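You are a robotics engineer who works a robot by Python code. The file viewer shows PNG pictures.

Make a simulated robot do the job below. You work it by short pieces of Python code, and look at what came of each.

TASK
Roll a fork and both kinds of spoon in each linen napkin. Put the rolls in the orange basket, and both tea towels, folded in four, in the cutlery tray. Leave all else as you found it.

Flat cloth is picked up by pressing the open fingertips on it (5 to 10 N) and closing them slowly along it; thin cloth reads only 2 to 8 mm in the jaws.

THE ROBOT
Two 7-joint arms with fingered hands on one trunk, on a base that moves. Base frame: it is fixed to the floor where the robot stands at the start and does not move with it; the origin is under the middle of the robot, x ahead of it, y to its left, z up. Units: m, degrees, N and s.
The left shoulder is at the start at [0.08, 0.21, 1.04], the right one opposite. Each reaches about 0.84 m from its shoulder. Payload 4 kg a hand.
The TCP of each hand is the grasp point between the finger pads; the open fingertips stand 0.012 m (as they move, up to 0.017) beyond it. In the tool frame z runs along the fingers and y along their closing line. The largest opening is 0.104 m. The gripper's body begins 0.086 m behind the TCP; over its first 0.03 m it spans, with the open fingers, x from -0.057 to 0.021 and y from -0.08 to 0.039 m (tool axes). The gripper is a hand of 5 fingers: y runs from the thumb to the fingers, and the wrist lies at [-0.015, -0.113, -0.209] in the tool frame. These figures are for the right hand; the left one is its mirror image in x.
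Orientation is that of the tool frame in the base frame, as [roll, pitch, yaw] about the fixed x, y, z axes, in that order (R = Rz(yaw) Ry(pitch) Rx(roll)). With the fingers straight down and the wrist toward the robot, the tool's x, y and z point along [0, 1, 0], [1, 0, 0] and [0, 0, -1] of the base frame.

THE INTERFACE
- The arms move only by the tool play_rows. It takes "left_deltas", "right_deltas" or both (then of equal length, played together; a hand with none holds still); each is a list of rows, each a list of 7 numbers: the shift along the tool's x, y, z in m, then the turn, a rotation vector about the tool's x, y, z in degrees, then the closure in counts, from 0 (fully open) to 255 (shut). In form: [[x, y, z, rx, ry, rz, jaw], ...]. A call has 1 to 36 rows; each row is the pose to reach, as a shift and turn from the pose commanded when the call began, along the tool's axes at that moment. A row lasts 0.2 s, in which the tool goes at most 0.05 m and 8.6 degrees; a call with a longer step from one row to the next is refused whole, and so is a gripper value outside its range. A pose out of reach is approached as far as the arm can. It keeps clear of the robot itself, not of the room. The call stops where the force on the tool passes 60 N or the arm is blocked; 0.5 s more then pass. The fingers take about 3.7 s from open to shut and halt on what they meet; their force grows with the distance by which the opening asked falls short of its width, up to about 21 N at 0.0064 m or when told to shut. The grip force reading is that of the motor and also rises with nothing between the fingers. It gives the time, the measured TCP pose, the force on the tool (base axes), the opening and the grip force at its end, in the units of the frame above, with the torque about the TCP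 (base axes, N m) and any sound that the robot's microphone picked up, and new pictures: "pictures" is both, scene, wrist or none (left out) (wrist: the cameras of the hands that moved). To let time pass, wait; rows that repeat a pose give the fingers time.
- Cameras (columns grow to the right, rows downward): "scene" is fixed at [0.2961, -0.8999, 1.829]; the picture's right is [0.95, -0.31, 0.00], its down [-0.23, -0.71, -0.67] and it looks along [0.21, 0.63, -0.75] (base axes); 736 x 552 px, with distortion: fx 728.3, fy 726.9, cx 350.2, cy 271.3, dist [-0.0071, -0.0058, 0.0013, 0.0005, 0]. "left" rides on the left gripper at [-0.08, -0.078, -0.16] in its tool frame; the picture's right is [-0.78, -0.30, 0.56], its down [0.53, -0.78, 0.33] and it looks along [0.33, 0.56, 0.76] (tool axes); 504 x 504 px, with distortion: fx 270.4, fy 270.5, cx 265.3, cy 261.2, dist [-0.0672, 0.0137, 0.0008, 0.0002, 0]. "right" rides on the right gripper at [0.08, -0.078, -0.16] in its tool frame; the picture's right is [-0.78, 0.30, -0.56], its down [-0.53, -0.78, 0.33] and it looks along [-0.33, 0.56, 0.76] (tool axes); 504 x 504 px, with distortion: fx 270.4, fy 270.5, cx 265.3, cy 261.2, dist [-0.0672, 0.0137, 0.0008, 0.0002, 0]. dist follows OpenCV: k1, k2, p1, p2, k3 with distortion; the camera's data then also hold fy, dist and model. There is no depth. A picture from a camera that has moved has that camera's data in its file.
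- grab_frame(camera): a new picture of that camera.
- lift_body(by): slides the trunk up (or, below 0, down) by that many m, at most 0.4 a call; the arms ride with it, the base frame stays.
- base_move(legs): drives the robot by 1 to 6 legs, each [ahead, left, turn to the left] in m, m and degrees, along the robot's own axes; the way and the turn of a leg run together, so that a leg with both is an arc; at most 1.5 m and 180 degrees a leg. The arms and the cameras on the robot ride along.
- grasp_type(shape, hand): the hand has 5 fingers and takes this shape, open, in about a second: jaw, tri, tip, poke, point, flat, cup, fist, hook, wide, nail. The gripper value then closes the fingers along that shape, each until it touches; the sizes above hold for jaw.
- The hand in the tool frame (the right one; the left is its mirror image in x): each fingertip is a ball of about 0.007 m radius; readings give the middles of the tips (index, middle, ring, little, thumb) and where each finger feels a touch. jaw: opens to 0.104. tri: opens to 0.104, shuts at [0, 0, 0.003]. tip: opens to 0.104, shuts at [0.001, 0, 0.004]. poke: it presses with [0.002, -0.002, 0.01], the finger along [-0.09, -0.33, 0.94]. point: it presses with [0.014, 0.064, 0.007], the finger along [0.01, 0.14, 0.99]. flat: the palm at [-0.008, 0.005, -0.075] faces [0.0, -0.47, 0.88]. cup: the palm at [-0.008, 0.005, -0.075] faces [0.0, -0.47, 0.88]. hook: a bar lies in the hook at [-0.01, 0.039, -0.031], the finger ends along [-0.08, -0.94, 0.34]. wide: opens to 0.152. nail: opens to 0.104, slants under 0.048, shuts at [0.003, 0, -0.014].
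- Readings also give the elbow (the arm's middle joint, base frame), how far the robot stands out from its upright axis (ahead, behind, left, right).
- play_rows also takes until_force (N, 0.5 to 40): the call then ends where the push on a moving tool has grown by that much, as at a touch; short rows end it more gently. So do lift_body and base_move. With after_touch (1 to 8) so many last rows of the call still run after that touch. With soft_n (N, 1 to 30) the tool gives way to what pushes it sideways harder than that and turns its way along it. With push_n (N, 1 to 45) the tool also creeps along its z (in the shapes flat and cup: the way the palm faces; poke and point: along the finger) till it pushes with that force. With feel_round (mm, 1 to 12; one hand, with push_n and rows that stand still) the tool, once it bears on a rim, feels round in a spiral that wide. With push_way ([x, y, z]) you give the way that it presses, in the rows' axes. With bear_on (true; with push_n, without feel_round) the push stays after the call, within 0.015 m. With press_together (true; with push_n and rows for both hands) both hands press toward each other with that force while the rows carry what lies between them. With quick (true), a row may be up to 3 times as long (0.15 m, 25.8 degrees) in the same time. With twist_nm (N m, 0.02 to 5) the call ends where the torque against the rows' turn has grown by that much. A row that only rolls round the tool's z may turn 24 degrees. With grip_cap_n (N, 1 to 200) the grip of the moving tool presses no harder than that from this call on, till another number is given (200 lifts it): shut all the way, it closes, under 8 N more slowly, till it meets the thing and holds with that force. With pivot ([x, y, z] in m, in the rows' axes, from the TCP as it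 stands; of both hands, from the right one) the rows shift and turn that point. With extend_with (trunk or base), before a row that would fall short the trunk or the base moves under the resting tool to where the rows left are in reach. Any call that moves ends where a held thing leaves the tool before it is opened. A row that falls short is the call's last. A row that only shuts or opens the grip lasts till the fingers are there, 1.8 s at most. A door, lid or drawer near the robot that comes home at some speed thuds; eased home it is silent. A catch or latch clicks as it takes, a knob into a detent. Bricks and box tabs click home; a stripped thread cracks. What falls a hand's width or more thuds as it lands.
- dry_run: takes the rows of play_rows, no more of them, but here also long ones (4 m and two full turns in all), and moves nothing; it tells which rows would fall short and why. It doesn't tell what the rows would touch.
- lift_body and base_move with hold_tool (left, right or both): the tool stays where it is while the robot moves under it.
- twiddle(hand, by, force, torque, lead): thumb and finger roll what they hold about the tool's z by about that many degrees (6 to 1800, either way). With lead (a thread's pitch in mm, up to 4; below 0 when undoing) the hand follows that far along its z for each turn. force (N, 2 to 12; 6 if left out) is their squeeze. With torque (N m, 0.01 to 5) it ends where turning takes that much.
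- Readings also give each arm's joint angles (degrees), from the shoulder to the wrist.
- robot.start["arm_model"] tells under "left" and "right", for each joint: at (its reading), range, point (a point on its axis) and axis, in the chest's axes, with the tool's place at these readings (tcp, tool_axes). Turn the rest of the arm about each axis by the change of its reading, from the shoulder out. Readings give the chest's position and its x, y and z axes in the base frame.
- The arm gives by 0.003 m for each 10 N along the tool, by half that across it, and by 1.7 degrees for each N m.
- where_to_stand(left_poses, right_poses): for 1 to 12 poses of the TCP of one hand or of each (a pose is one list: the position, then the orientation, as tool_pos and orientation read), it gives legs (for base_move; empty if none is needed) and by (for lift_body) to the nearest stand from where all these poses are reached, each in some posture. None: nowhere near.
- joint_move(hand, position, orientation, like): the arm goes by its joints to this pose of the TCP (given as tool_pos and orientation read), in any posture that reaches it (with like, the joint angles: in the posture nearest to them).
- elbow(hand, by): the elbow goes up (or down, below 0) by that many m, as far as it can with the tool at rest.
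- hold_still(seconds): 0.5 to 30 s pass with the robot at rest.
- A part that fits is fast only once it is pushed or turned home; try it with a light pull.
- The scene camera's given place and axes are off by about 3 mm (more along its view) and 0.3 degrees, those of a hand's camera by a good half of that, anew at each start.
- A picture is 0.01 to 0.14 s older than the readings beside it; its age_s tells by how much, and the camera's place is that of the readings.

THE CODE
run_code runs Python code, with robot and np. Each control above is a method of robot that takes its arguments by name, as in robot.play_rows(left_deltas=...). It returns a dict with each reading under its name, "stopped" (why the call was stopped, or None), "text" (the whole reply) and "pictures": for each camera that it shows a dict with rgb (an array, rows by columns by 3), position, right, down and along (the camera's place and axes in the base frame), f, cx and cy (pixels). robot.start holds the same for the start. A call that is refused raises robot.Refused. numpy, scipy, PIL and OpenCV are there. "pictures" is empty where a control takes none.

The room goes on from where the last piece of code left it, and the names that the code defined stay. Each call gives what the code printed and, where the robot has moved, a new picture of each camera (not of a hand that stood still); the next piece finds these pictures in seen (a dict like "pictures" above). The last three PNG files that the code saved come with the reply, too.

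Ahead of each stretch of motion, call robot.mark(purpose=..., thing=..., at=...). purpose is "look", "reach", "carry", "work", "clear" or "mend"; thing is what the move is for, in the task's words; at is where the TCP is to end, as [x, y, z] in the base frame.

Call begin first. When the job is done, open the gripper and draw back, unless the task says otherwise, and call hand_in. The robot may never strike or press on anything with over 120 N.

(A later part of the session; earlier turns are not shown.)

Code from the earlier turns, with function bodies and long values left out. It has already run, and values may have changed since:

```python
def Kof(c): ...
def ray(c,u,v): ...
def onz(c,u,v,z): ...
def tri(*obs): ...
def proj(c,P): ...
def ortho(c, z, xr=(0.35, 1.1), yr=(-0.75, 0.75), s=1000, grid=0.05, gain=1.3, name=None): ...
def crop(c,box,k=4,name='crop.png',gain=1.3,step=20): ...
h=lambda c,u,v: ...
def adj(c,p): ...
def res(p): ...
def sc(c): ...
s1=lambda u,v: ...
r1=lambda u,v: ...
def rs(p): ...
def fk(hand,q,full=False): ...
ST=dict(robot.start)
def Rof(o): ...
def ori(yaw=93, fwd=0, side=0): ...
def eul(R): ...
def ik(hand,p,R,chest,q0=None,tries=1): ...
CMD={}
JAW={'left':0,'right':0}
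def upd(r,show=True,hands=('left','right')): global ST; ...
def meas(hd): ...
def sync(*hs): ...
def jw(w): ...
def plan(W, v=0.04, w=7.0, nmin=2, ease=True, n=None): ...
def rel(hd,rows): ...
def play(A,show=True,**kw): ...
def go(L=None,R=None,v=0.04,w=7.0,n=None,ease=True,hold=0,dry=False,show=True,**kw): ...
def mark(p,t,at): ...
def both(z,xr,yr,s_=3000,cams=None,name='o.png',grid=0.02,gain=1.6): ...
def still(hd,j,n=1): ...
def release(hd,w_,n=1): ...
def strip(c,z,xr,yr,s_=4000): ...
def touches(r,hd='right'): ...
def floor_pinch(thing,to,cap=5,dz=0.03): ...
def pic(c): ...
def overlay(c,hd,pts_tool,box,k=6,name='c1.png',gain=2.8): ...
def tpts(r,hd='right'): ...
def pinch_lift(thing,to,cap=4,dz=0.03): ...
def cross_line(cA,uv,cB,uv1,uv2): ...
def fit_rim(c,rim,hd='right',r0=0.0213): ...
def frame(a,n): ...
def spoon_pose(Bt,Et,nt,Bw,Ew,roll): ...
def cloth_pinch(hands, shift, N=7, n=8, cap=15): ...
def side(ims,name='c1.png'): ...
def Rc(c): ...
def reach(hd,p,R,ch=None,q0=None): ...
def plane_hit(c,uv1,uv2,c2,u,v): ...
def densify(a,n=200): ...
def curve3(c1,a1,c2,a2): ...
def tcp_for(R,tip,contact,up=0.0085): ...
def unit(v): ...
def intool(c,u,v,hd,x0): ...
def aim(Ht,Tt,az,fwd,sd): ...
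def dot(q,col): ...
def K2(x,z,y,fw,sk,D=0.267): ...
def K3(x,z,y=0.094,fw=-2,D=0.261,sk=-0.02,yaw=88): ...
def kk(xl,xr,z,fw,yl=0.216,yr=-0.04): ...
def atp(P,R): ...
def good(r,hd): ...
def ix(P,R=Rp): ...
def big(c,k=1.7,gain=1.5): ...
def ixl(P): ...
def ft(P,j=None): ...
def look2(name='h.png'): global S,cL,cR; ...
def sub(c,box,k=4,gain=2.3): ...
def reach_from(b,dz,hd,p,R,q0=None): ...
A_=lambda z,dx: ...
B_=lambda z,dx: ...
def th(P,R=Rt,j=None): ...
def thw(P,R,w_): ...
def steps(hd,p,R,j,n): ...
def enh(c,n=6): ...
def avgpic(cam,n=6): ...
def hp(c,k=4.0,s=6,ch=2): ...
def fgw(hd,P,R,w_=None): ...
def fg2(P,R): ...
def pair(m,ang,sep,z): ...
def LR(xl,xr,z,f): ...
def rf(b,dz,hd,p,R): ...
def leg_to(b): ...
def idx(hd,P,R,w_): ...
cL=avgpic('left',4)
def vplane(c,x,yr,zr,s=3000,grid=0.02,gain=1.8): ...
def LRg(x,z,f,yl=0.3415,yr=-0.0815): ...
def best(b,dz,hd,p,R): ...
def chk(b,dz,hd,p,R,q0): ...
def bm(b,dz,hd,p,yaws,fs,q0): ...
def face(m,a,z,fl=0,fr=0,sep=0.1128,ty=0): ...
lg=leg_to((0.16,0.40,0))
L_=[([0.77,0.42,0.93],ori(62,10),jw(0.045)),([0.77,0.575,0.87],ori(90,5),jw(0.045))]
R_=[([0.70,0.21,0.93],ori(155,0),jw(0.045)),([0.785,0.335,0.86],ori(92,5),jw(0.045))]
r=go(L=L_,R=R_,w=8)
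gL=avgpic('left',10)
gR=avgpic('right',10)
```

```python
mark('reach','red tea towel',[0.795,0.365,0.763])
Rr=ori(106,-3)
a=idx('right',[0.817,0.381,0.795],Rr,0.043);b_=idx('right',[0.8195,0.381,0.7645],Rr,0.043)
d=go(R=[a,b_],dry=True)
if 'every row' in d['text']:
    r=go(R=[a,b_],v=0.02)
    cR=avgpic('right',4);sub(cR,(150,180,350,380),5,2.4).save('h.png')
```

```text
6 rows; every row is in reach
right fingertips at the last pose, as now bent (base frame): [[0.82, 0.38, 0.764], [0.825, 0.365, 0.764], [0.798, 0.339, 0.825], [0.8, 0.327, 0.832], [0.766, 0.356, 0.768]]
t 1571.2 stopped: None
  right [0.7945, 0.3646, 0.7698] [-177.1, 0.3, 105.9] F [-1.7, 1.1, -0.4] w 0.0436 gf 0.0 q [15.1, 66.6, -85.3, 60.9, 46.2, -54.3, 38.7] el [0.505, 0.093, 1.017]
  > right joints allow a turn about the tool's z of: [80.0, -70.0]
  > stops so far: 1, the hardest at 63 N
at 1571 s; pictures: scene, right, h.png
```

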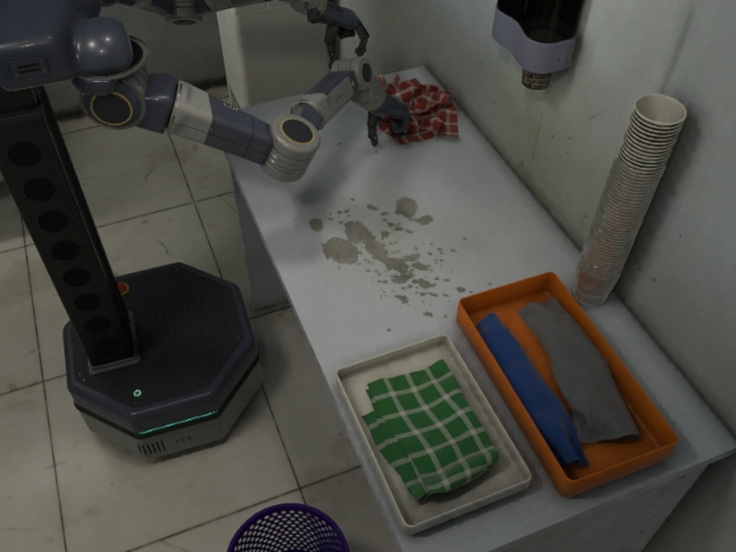

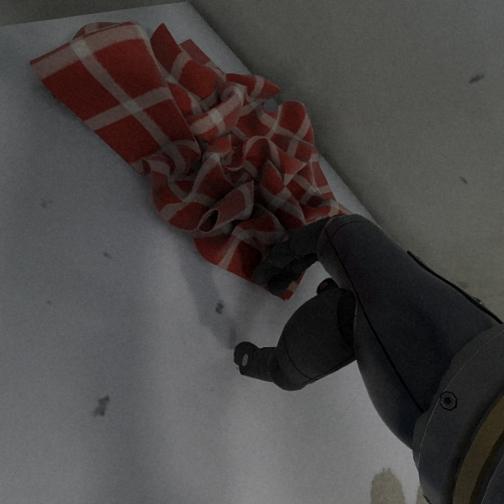

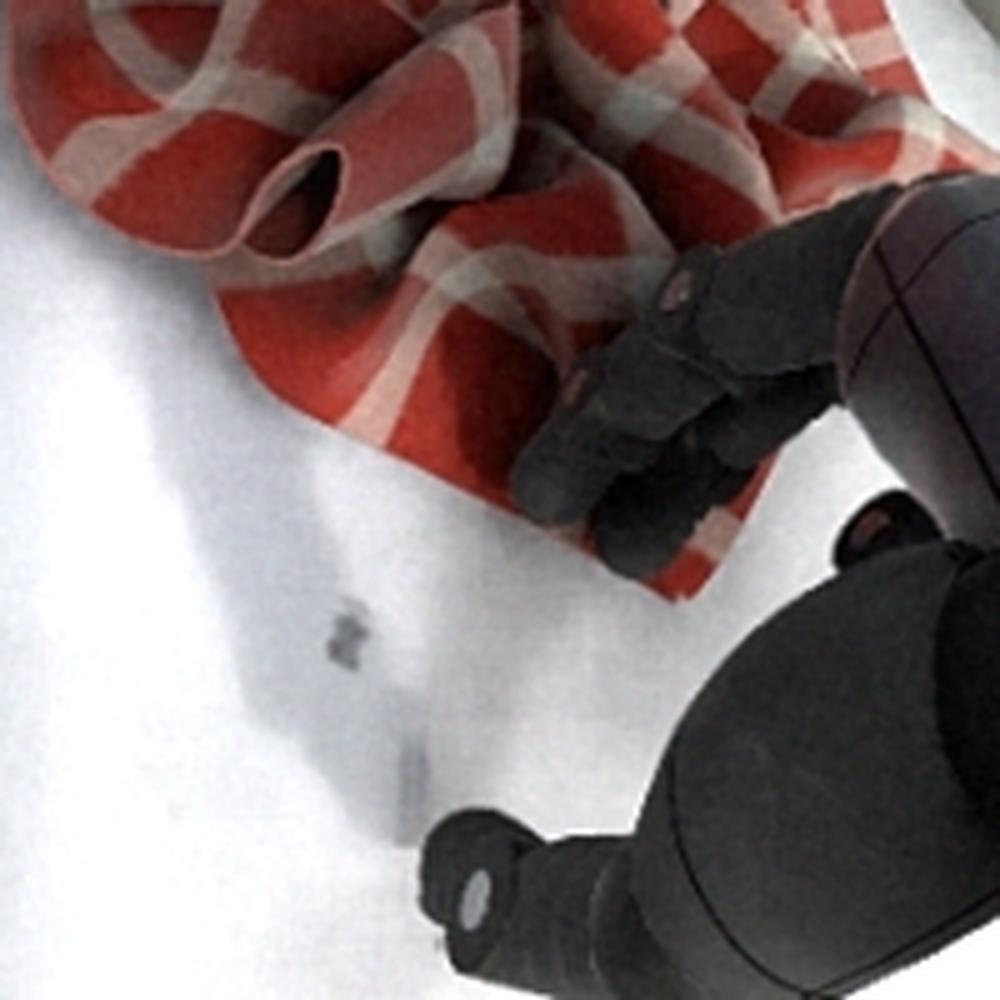

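```python
mark('work','red tea towel',[0.715,0.29,0.763])
p,R=CMD['right']
r=play({'right':[(p+[0.002,0,0],R,JAW['right'])]*5},push_n=5)
p,R=CMD['right']
r=play({'right':steps('right',p+[-0.08,-0.075,0],R,JAW['right'],13)},push_n=5)
gR=avgpic('right',4);gL=avgpic('left',4)
side([big(gL,1.8,1.8),big(gR,1.8,1.9)],'h.png')
```

```text
t 1572.4 stopped: None
  right [0.7978, 0.3646, 0.7636] [-177.5, 0.2, 105.8] F [-1.6, 0.0, 4.7] w 0.0436 gf 0.0 q [14.6, 65.9, -85.2, 59.4, 45.7, -52.9, 38.3] el [0.504, 0.096, 1.014]
  > left_mean force: [-1.43, -0.36, -0.01]
  > right_mean force: [-1.48, 0.47, 1.63]
  > right joints allow a turn about the tool's z of: [80.0, -70.0]
  > stops so far: 1, the hardest at 63 N
t 1575.5 stopped: None
  right [0.7169, 0.2897, 0.7634] [-177.5, 0.2, 105.9] F [0.1, 0.1, 1.4] w 0.044 gf 0.1 q [38.2, 59.6, -91.7, 86.0, 37.9, -58.6, 40.4] el [0.437, 0.008, 0.987]
  > right joints allow a turn about the tool's z of: [140.0, -120.0]
  > stops so far: 1, the hardest at 63 N
at 1576 s; pictures: scene, right, h.png
```

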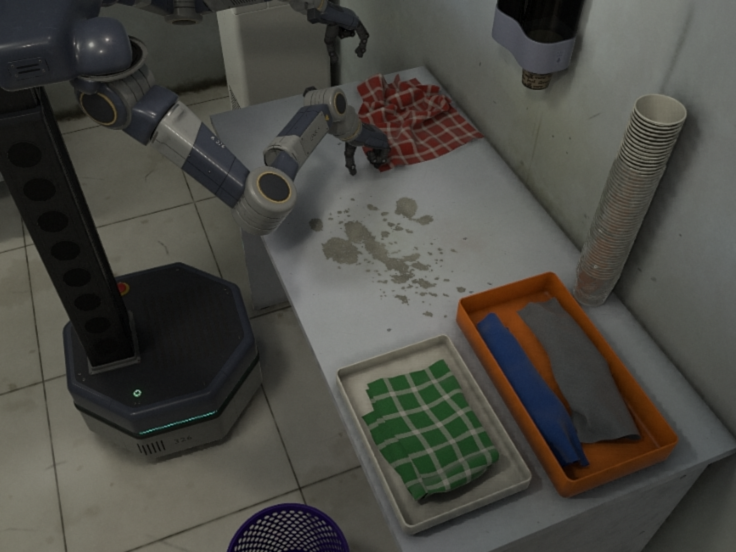

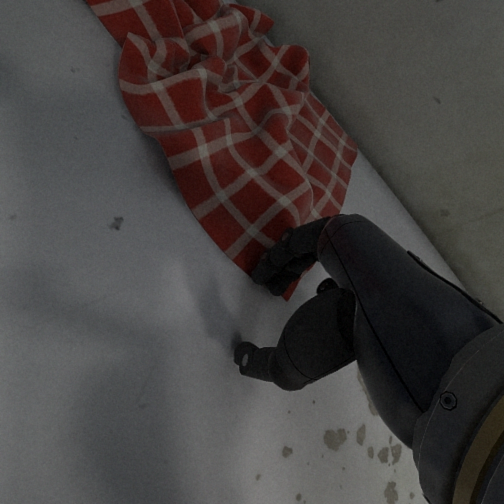

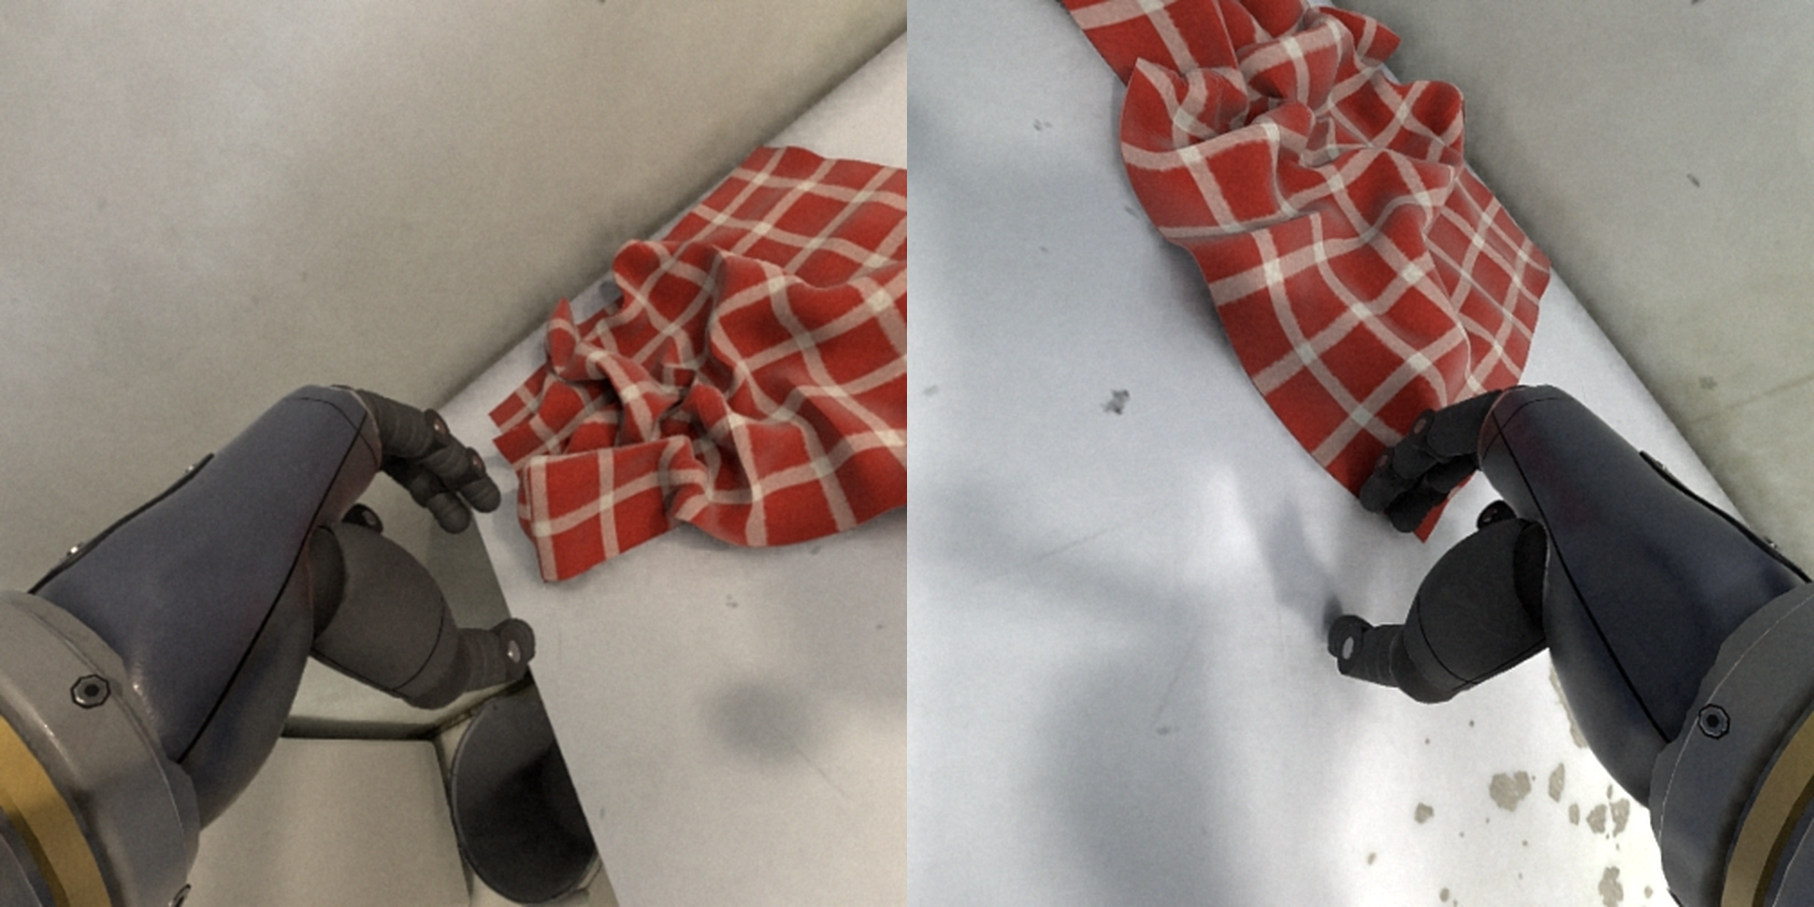

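```python
mark('work','red tea towel',[0.70,0.10,0.763])
p,R=CMD['right']
r=play({'right':steps('right',p+[-0.012,-0.19,0],ori(100,-2.5),JAW['right'],19)},push_n=5)
gR=avgpic('right',4);gL=avgpic('left',6);gS=avgpic('scene',6)
side([big(gL,1.8,1.8),big(gR,1.8,1.9)],'h.png')
ortho(gS,0.755,(0.68,1.04),(0.0,0.66),2600,0.02,1.9).save('o.png')
```

```text
t 1579.7 stopped: None
  right [0.7053, 0.1003, 0.7638] [-177.2, -0.1, 100.4] F [-1.4, 1.9, 5.5] w 0.0436 gf 0.1 q [65.9, 60.5, -92.7, 86.3, 52.2, -52.4, 15.3] el [0.334, -0.064, 0.991]
  > right joints allow a turn about the tool's z of: [170.0, -110.0]
  > stops so far: 1, the hardest at 63 N
at 1580 s; pictures: scene, right, h.png, o.png
```

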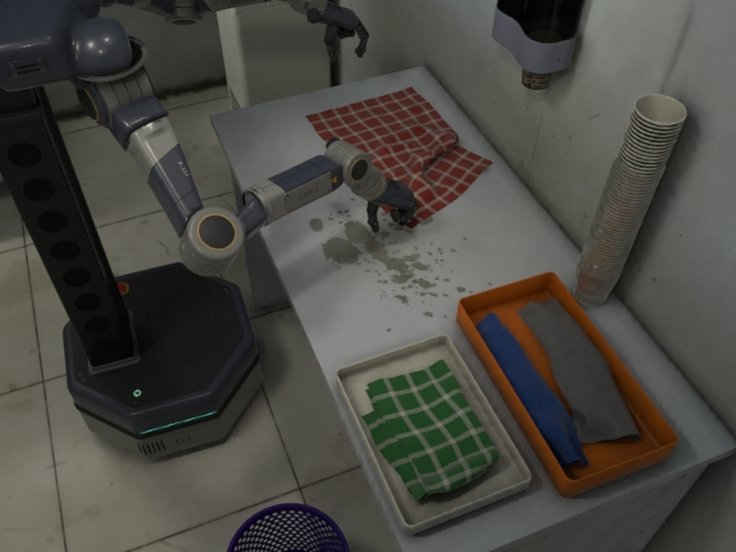

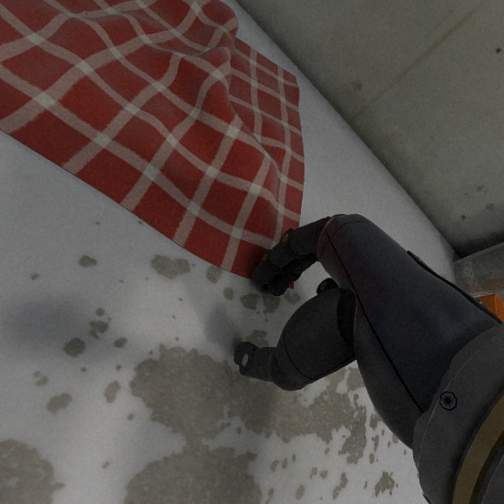

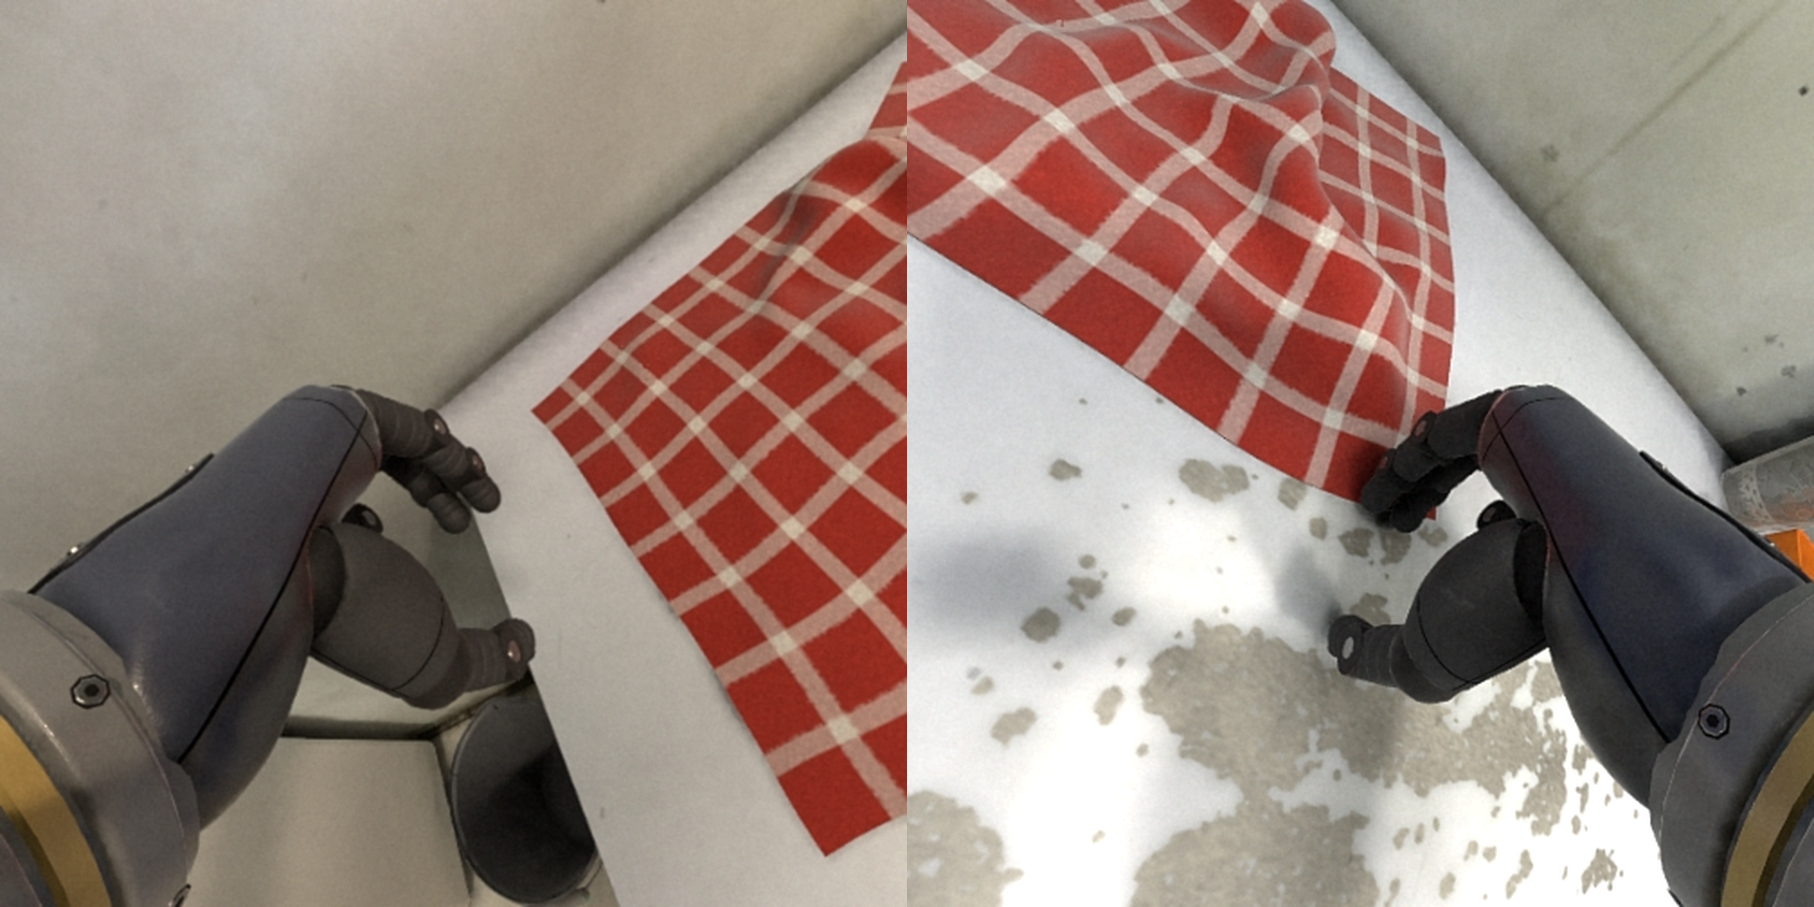

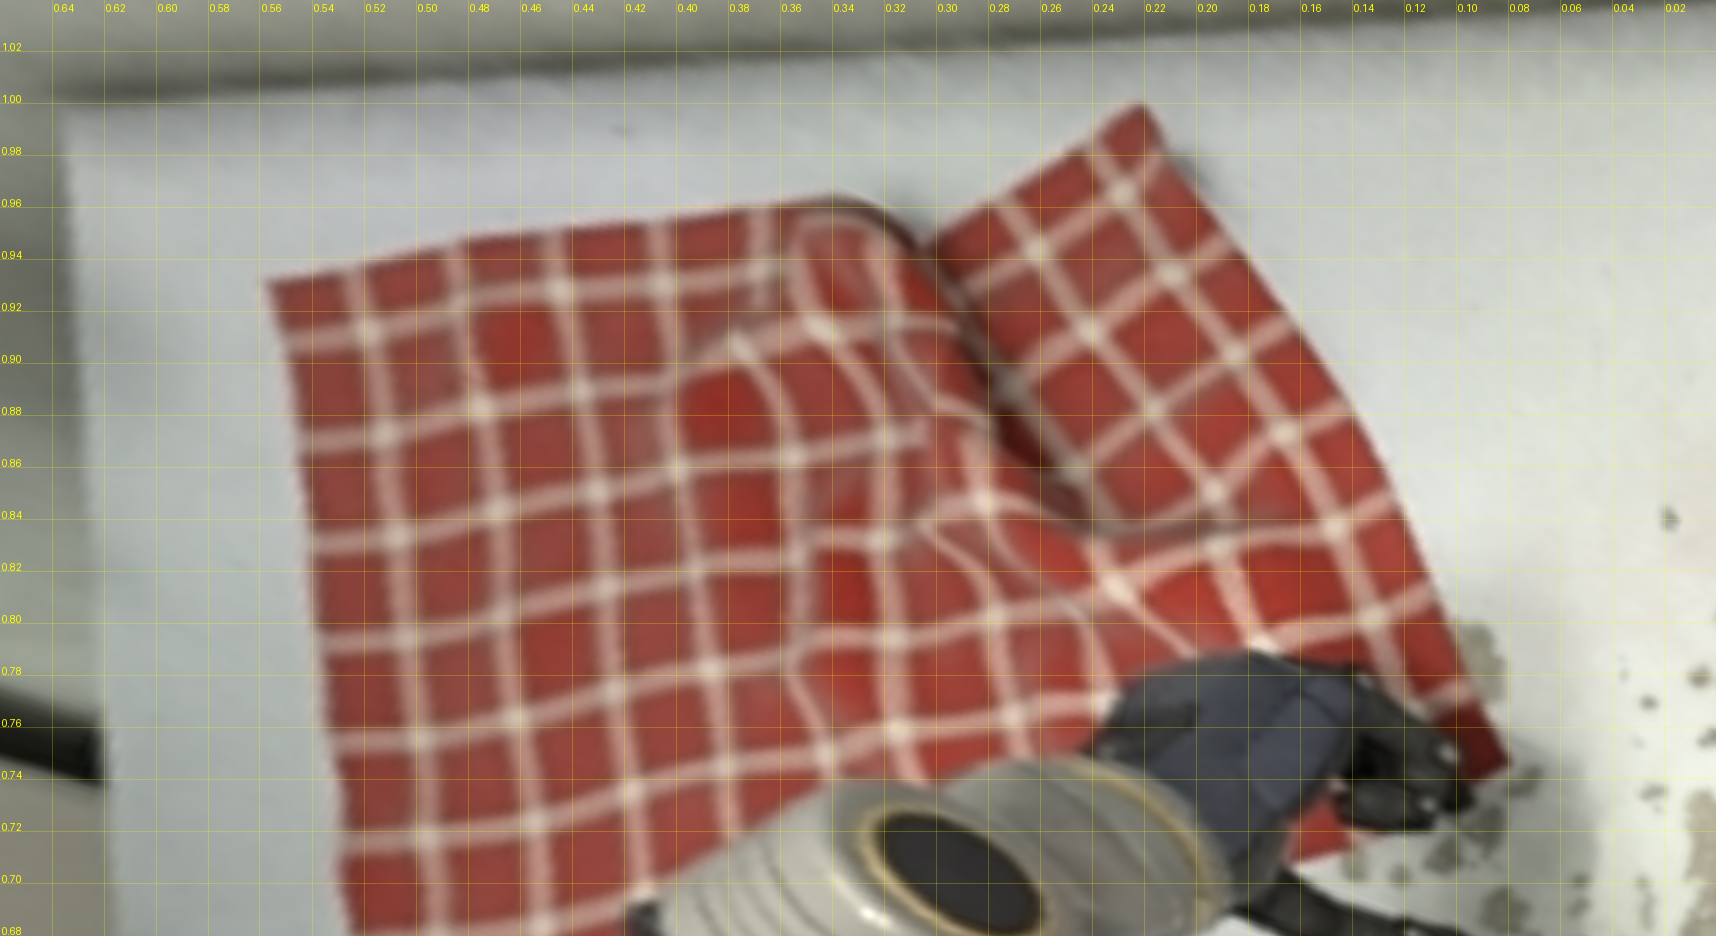

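```python
print(onz(gL,826/1.8,856/1.8,0.752),onz(gL,905/1.8,820/1.8,0.752),onz(gL,775/1.8,770/1.8,0.752),onz(gR,(1436-907)/1.8,519/1.8,0.752),onz(gR,(1310-907)/1.8,484/1.8,0.752))
mark('reach','red tea towel',[0.72,0.30,0.80])
sync('right');p,R=CMD['right']
L_=[([0.73,0.54,0.84],ori(95,3),None),([0.675,0.505,0.80],ori(97,1),jw(0.043))]
R_=[(p+[0.002,0,0.02],R,None),([0.76,0.112,0.80],ori(113,1),jw(0.043))]
d=go(L=L_,R=R_,dry=True)
if 'every row' in d['text']:
    r=go(L=L_,R=R_,v=0.025)
    gL=avgpic('left',6);gR=avgpic('right',6)
    side([ortho(gL,0.752,(0.61,0.77),(0.40,0.56),5500,0.02,2.0),ortho(gR,0.752,(0.69,0.85),(0.05,0.21),5500,0.02,2.2)],'o.png')
```

```text
[0.64331576 0.52898691 0.752     ] [0.64709041 0.49651782 0.752     ] [0.67550724 0.53084751 0.752     ] [0.74867498 0.07931587 0.752     ] [0.71746302 0.13752048 0.752     ]
6 rows; every row is in reach
left fingertips at the last pose, as now bent (base frame): [[0.705, 0.499, 0.796], [0.703, 0.517, 0.796], [0.664, 0.529, 0.854], [0.662, 0.541, 0.861], [0.645, 0.502, 0.796]]
right fingertips at the last pose, as now bent (base frame): [[0.784, 0.129, 0.793], [0.789, 0.114, 0.793], [0.762, 0.084, 0.852], [0.765, 0.073, 0.859], [0.732, 0.099, 0.793]]
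t 1582.3 stopped: None
  left [0.6756, 0.5045, 0.7992] [178.8, -0.1, 97.0] F [-0.3, -0.2, 0.9] w 0.0429 gf 0.0 q [36.6, 41.7, -78.1, 100.7, 10.5, -84.5, 55.4] el [0.388, 0.736, 0.911]
  right [0.7602, 0.1096, 0.7971] [179.0, -0.1, 112.6] F [-2.2, 0.9, 0.6] w 0.0436 gf 0.1 q [57.5, 65.7, -86.4, 75.1, 69.7, -49.2, -6.5] el [0.375, -0.058, 1.013]
  > left joints allow a turn about the tool's z of: [210.0, -50.0]
  > right joints allow a turn about the tool's z of: [160.0, -80.0]
  > stops so far: 1, the hardest at 63 N
at 1582 s; pictures: scene, right, left, o.png
```

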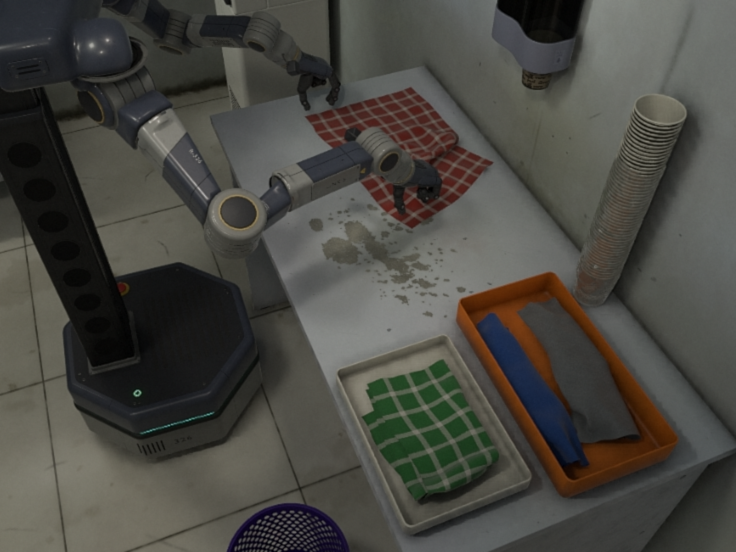

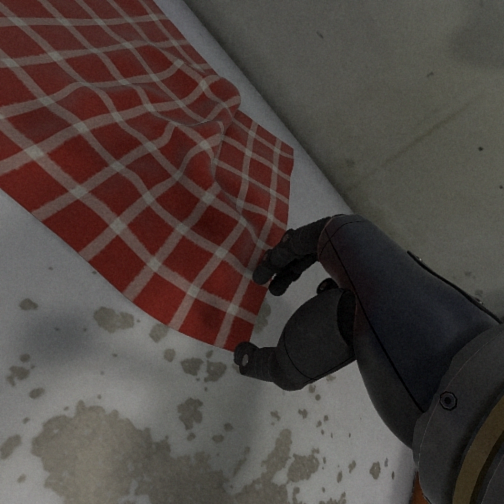

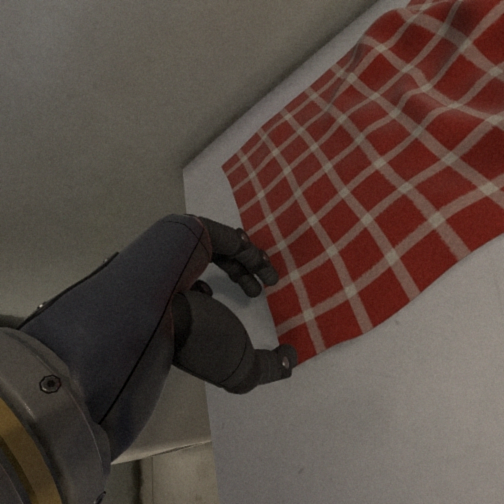

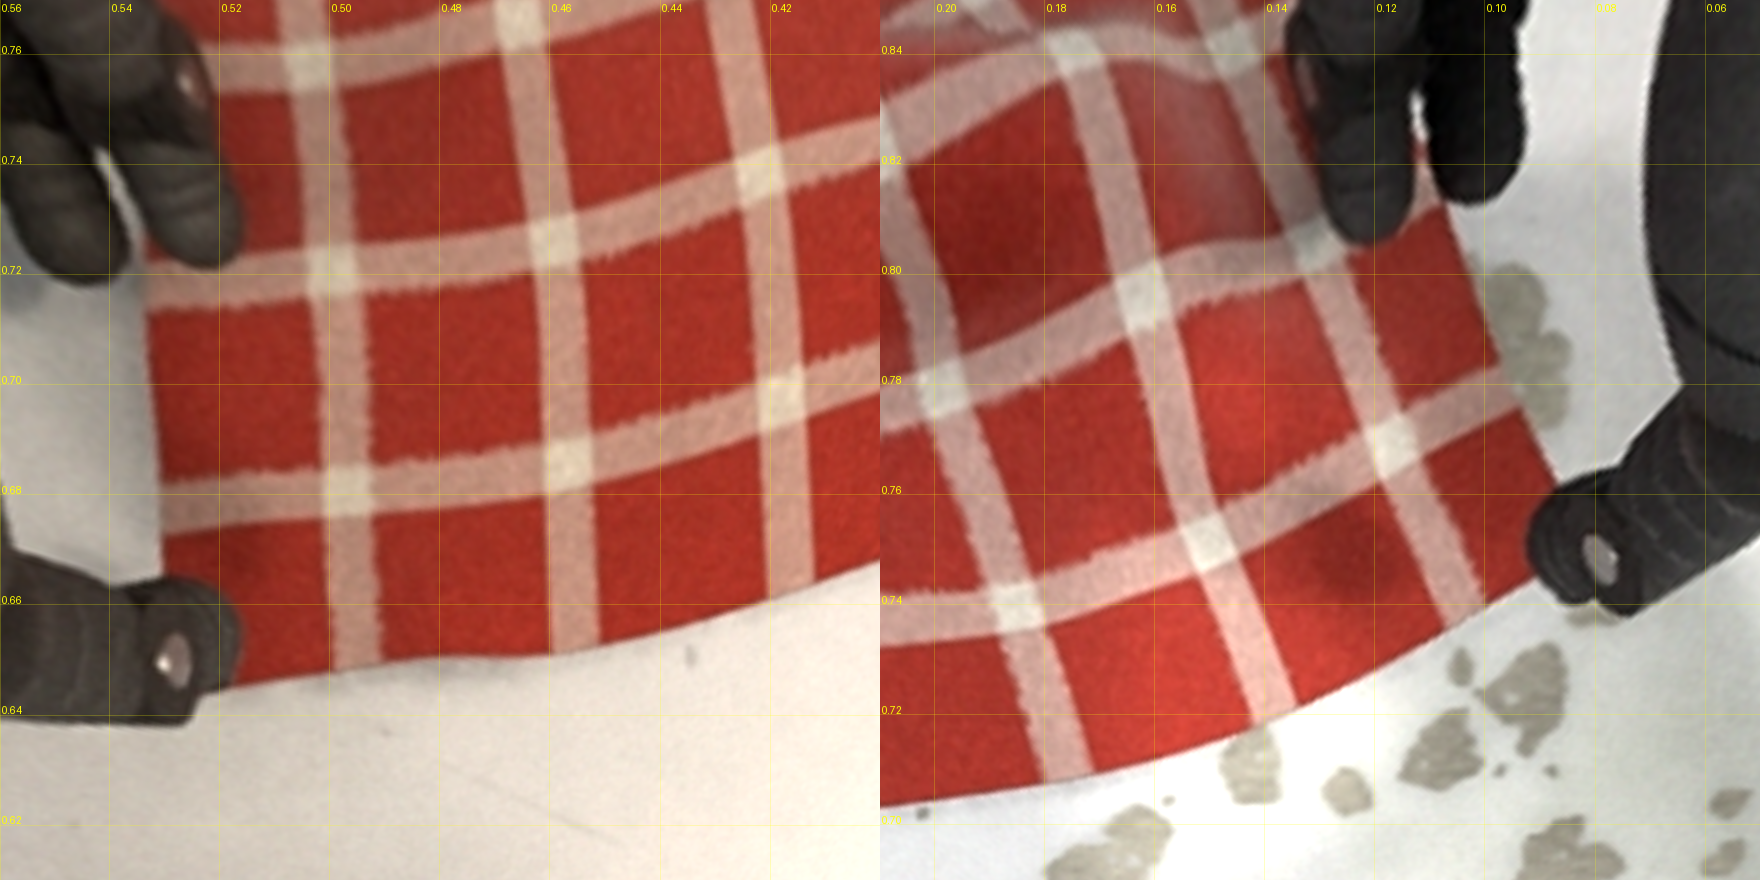

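```python
mark('reach','red tea towel',[0.72,0.31,0.762])
Rl=ori(94,1.0);Rr=ori(115,1.5)
a=thw([0.6530,0.5115,0.7625],Rl,0.043);c=thw([0.7475,0.0975,0.7625],Rr,0.043)
a0=(a[0]+[0,0,0.014],a[1],a[2]);c0=(c[0]+[0,0,0.014],c[1],c[2])
r=go(L=[a0,a],R=[c0,c],v=0.012,show=False)
r=cloth_pinch(['left','right'],{'left':Rl.apply([0,-0.017,0])*[1,1,0],'right':Rr.apply([0,-0.017,0])*[1,1,0]},N=9,n=11,cap=18)
print(good(r,'left'),good(r,'right'))
look2()
side([big(cL,1.8,1.6),big(cR,1.8,1.8)],'h.png')
```

```text
t 1585.1 stopped: None
  left [0.6816, 0.5135, 0.7629] [179.1, -0.1, 94.3] F [-1.0, 0.7, 10.3] w 0.0436 gf 0.1 q [40.7, 39.2, -81.7, 95.9, 10.0, -75.5, 51.8] el [0.371, 0.74, 0.904]
  right [0.7728, 0.1072, 0.7626] [179.1, 0.0, 114.5] F [-1.6, -1.2, 10.1] w 0.0433 gf 0.1 q [53.7, 62.4, -85.7, 66.4, 72.2, -45.9, -15.2] el [0.386, -0.042, 0.998]
  > left_mean force: [-0.69, 0.66, 7.99]
  > right_mean force: [-1.19, -0.99, 7.71]
  > right_touch: [-, -, -, -, [0.0028, -0.0334, 0.0115]]
  > left joints allow a turn about the tool's z of: [200.0, -70.0]
  > right joints allow a turn about the tool's z of: [140.0, -60.0]
  > stops so far: 1, the hardest at 63 N
t 1588.4 stopped: None
  left [0.6658, 0.5124, 0.7616] [178.4, 0.1, 94.3] F [1.5, -0.9, 9.1] w 0.0066 gf 18.6 q [44.1, 36.4, -84.5, 99.4, 6.9, -76.1, 52.1] el [0.354, 0.74, 0.896]
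  right [0.7593, 0.1014, 0.7609] [178.2, -0.1, 114.5] F [1.6, 0.9, 10.7] w 0.0079 gf 17.5 q [57.6, 60.9, -86.4, 69.9, 71.3, -45.5, -15.6] el [0.369, -0.048, 0.992]
  > left_mean force: [1.97, -0.94, 9.83]
  > right_mean force: [1.05, 1.75, 10.23]
  > left joints allow a turn about the tool's z of: [210.0, -70.0]
  > right joints allow a turn about the tool's z of: [150.0, -70.0]
  > stops so far: 1, the hardest at 63 N
left [[-0.0079, 0.009, 0.0035], [0.0091, 0.0073, 0.0027], [0.0248, -0.004, -0.0652], [0.0372, -0.007, -0.0701], [-0.001, -0.004, 0.0011]]
right [[0.0081, 0.0078, 0.0025], [-0.0102, 0.0083, 0.0011], [-0.0247, -0.0037, -0.0649], [-0.037, -0.0058, -0.0694], [0.0005, -0.0048, 0.0013]]
(0.0149, 0.0149) (0.0148, 0.0148)
at 1589 s; pictures: scene, right, left, h.png
```

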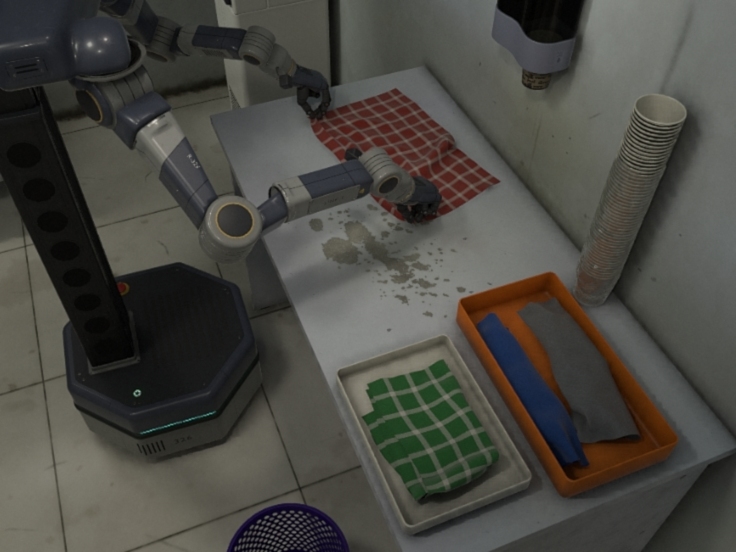

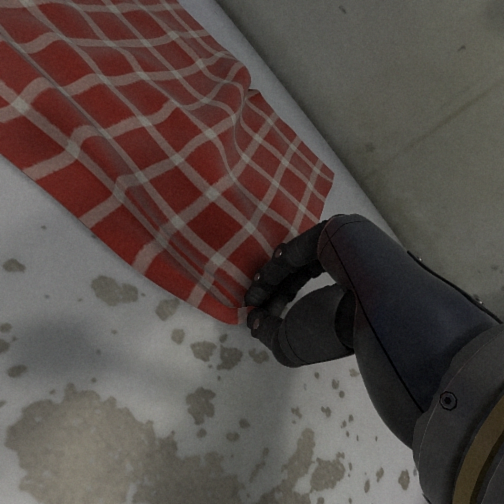

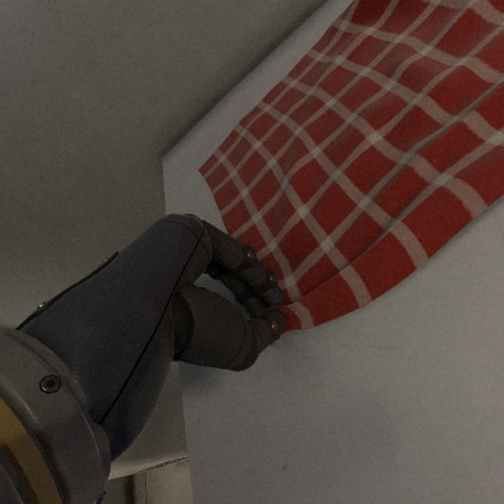

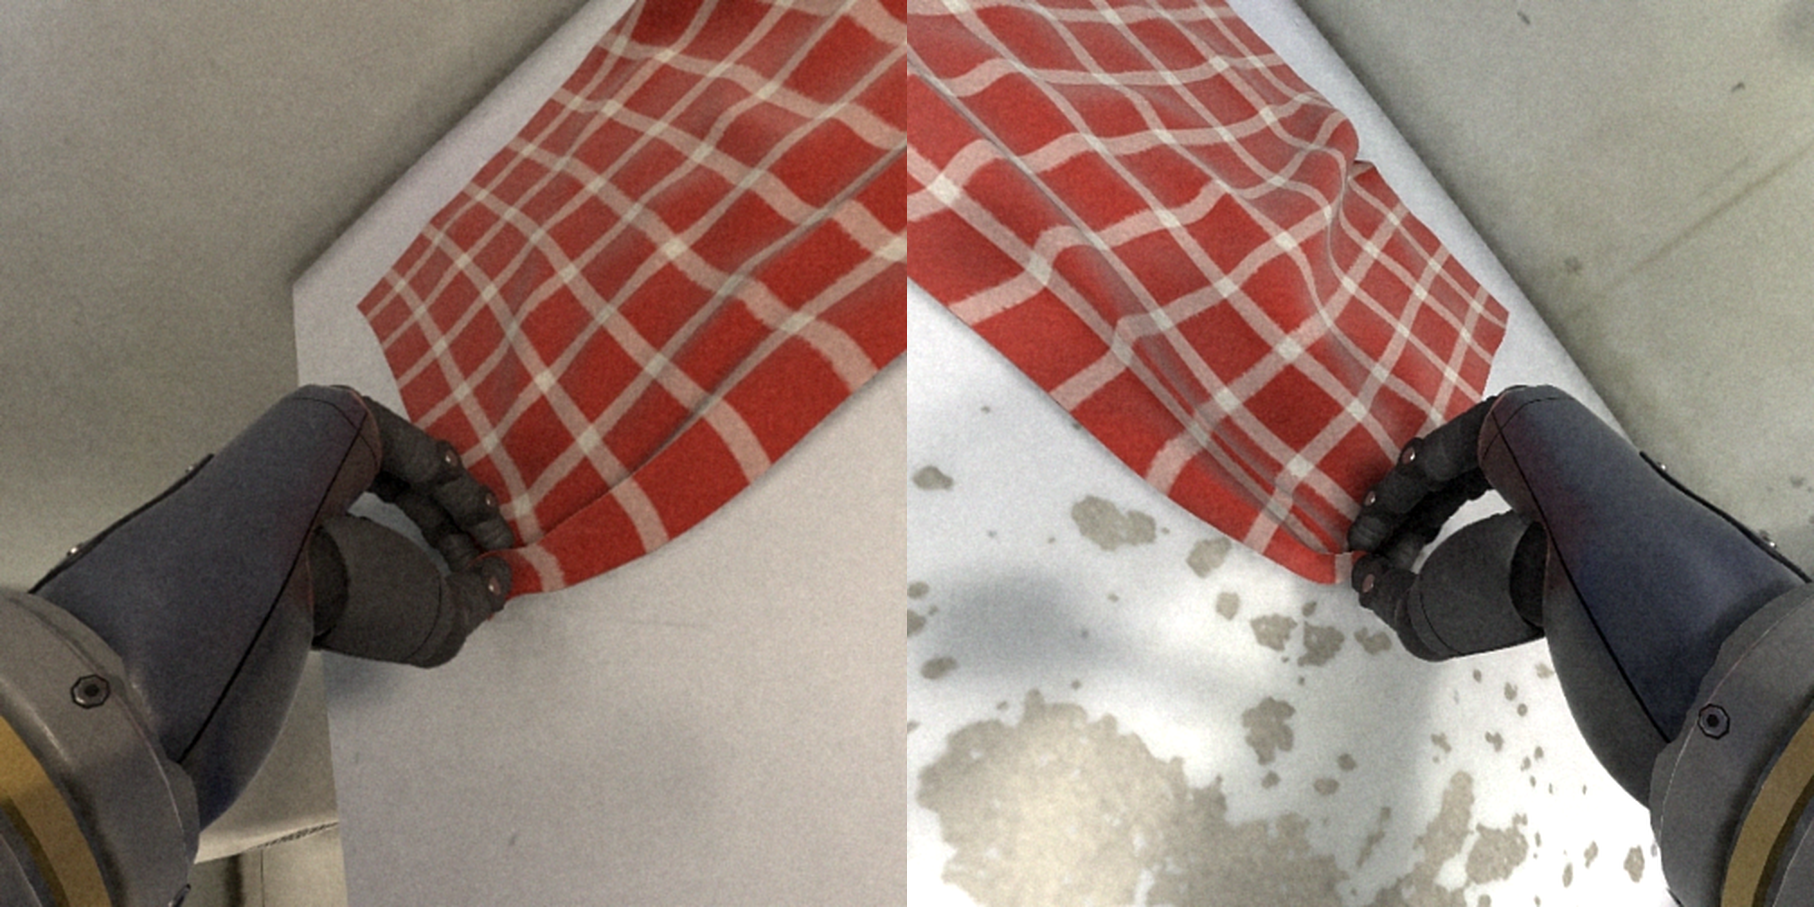

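```python
mark('carry','red tea towel',[0.605,0.335,1.045])
sync()
L_=[([0.666,0.511,0.785],ori(95,2),None),([0.655,0.525,0.90],ori(95,14),None),([0.605,0.543,1.047],ori(90,17),None)]
R_=[([0.752,0.106,0.785],ori(111,2),None),([0.69,0.113,0.90],ori(99,14),None),([0.605,0.128,1.047],ori(90,17),None)]
d=go(L=L_,R=R_,dry=True)
if 'every row' in d['text']:
    r=go(L=L_,R=R_,v=0.018,w=4,hold=3)
    print(good(r,'left'),good(r,'right'))
    gS=avgpic('scene',4);gL=avgpic('left',3);gR=avgpic('right',3)
    side([big(gL,1.8,1.6),big(gR,1.8,1.8)],'h.png')
    sub(gS,(200,0,460,280),4,1.6).save('s.png')
```

```text
11 rows; every row is in reach
left fingertips at the last pose, as now bent (base frame): [[0.616, 0.535, 1.042], [0.614, 0.552, 1.043], [0.585, 0.568, 1.104], [0.581, 0.58, 1.108], [0.603, 0.542, 1.04]]
right fingertips at the last pose, as now bent (base frame): [[0.614, 0.138, 1.04], [0.614, 0.119, 1.041], [0.583, 0.104, 1.102], [0.58, 0.092, 1.106], [0.601, 0.129, 1.038]]
t 1593.4 stopped: None
  left [0.6074, 0.5428, 1.0425] [163.6, -0.1, 89.7] F [-0.1, -0.5, 0.2] w 0.0033 gf 18.5 q [38.5, 68.2, -53.7, 130.9, 36.7, -111.0, 53.5] el [0.446, 0.787, 1.016]
  right [0.6055, 0.1277, 1.0409] [163.6, 0.5, 90.1] F [-0.8, 0.7, -0.5] w 0.0004 gf 17.9 q [77.6, 77.6, -61.3, 130.5, 59.2, -82.7, 43.5] el [0.291, -0.105, 1.064]
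  > left_mean force: [-0.19, -0.51, 0.11]
  > right_mean force: [-0.91, 0.73, -0.53]
  > left joints allow a turn about the tool's z of: [180.0, -40.0]
  > right joints allow a turn about the tool's z of: [50.0, -150.0]
  > stops so far: 1, the hardest at 63 N
(0.0128, 0.0141) (0.0099, 0.0109)
at 1594 s; pictures: scene, right, left, h.png, s.png
```

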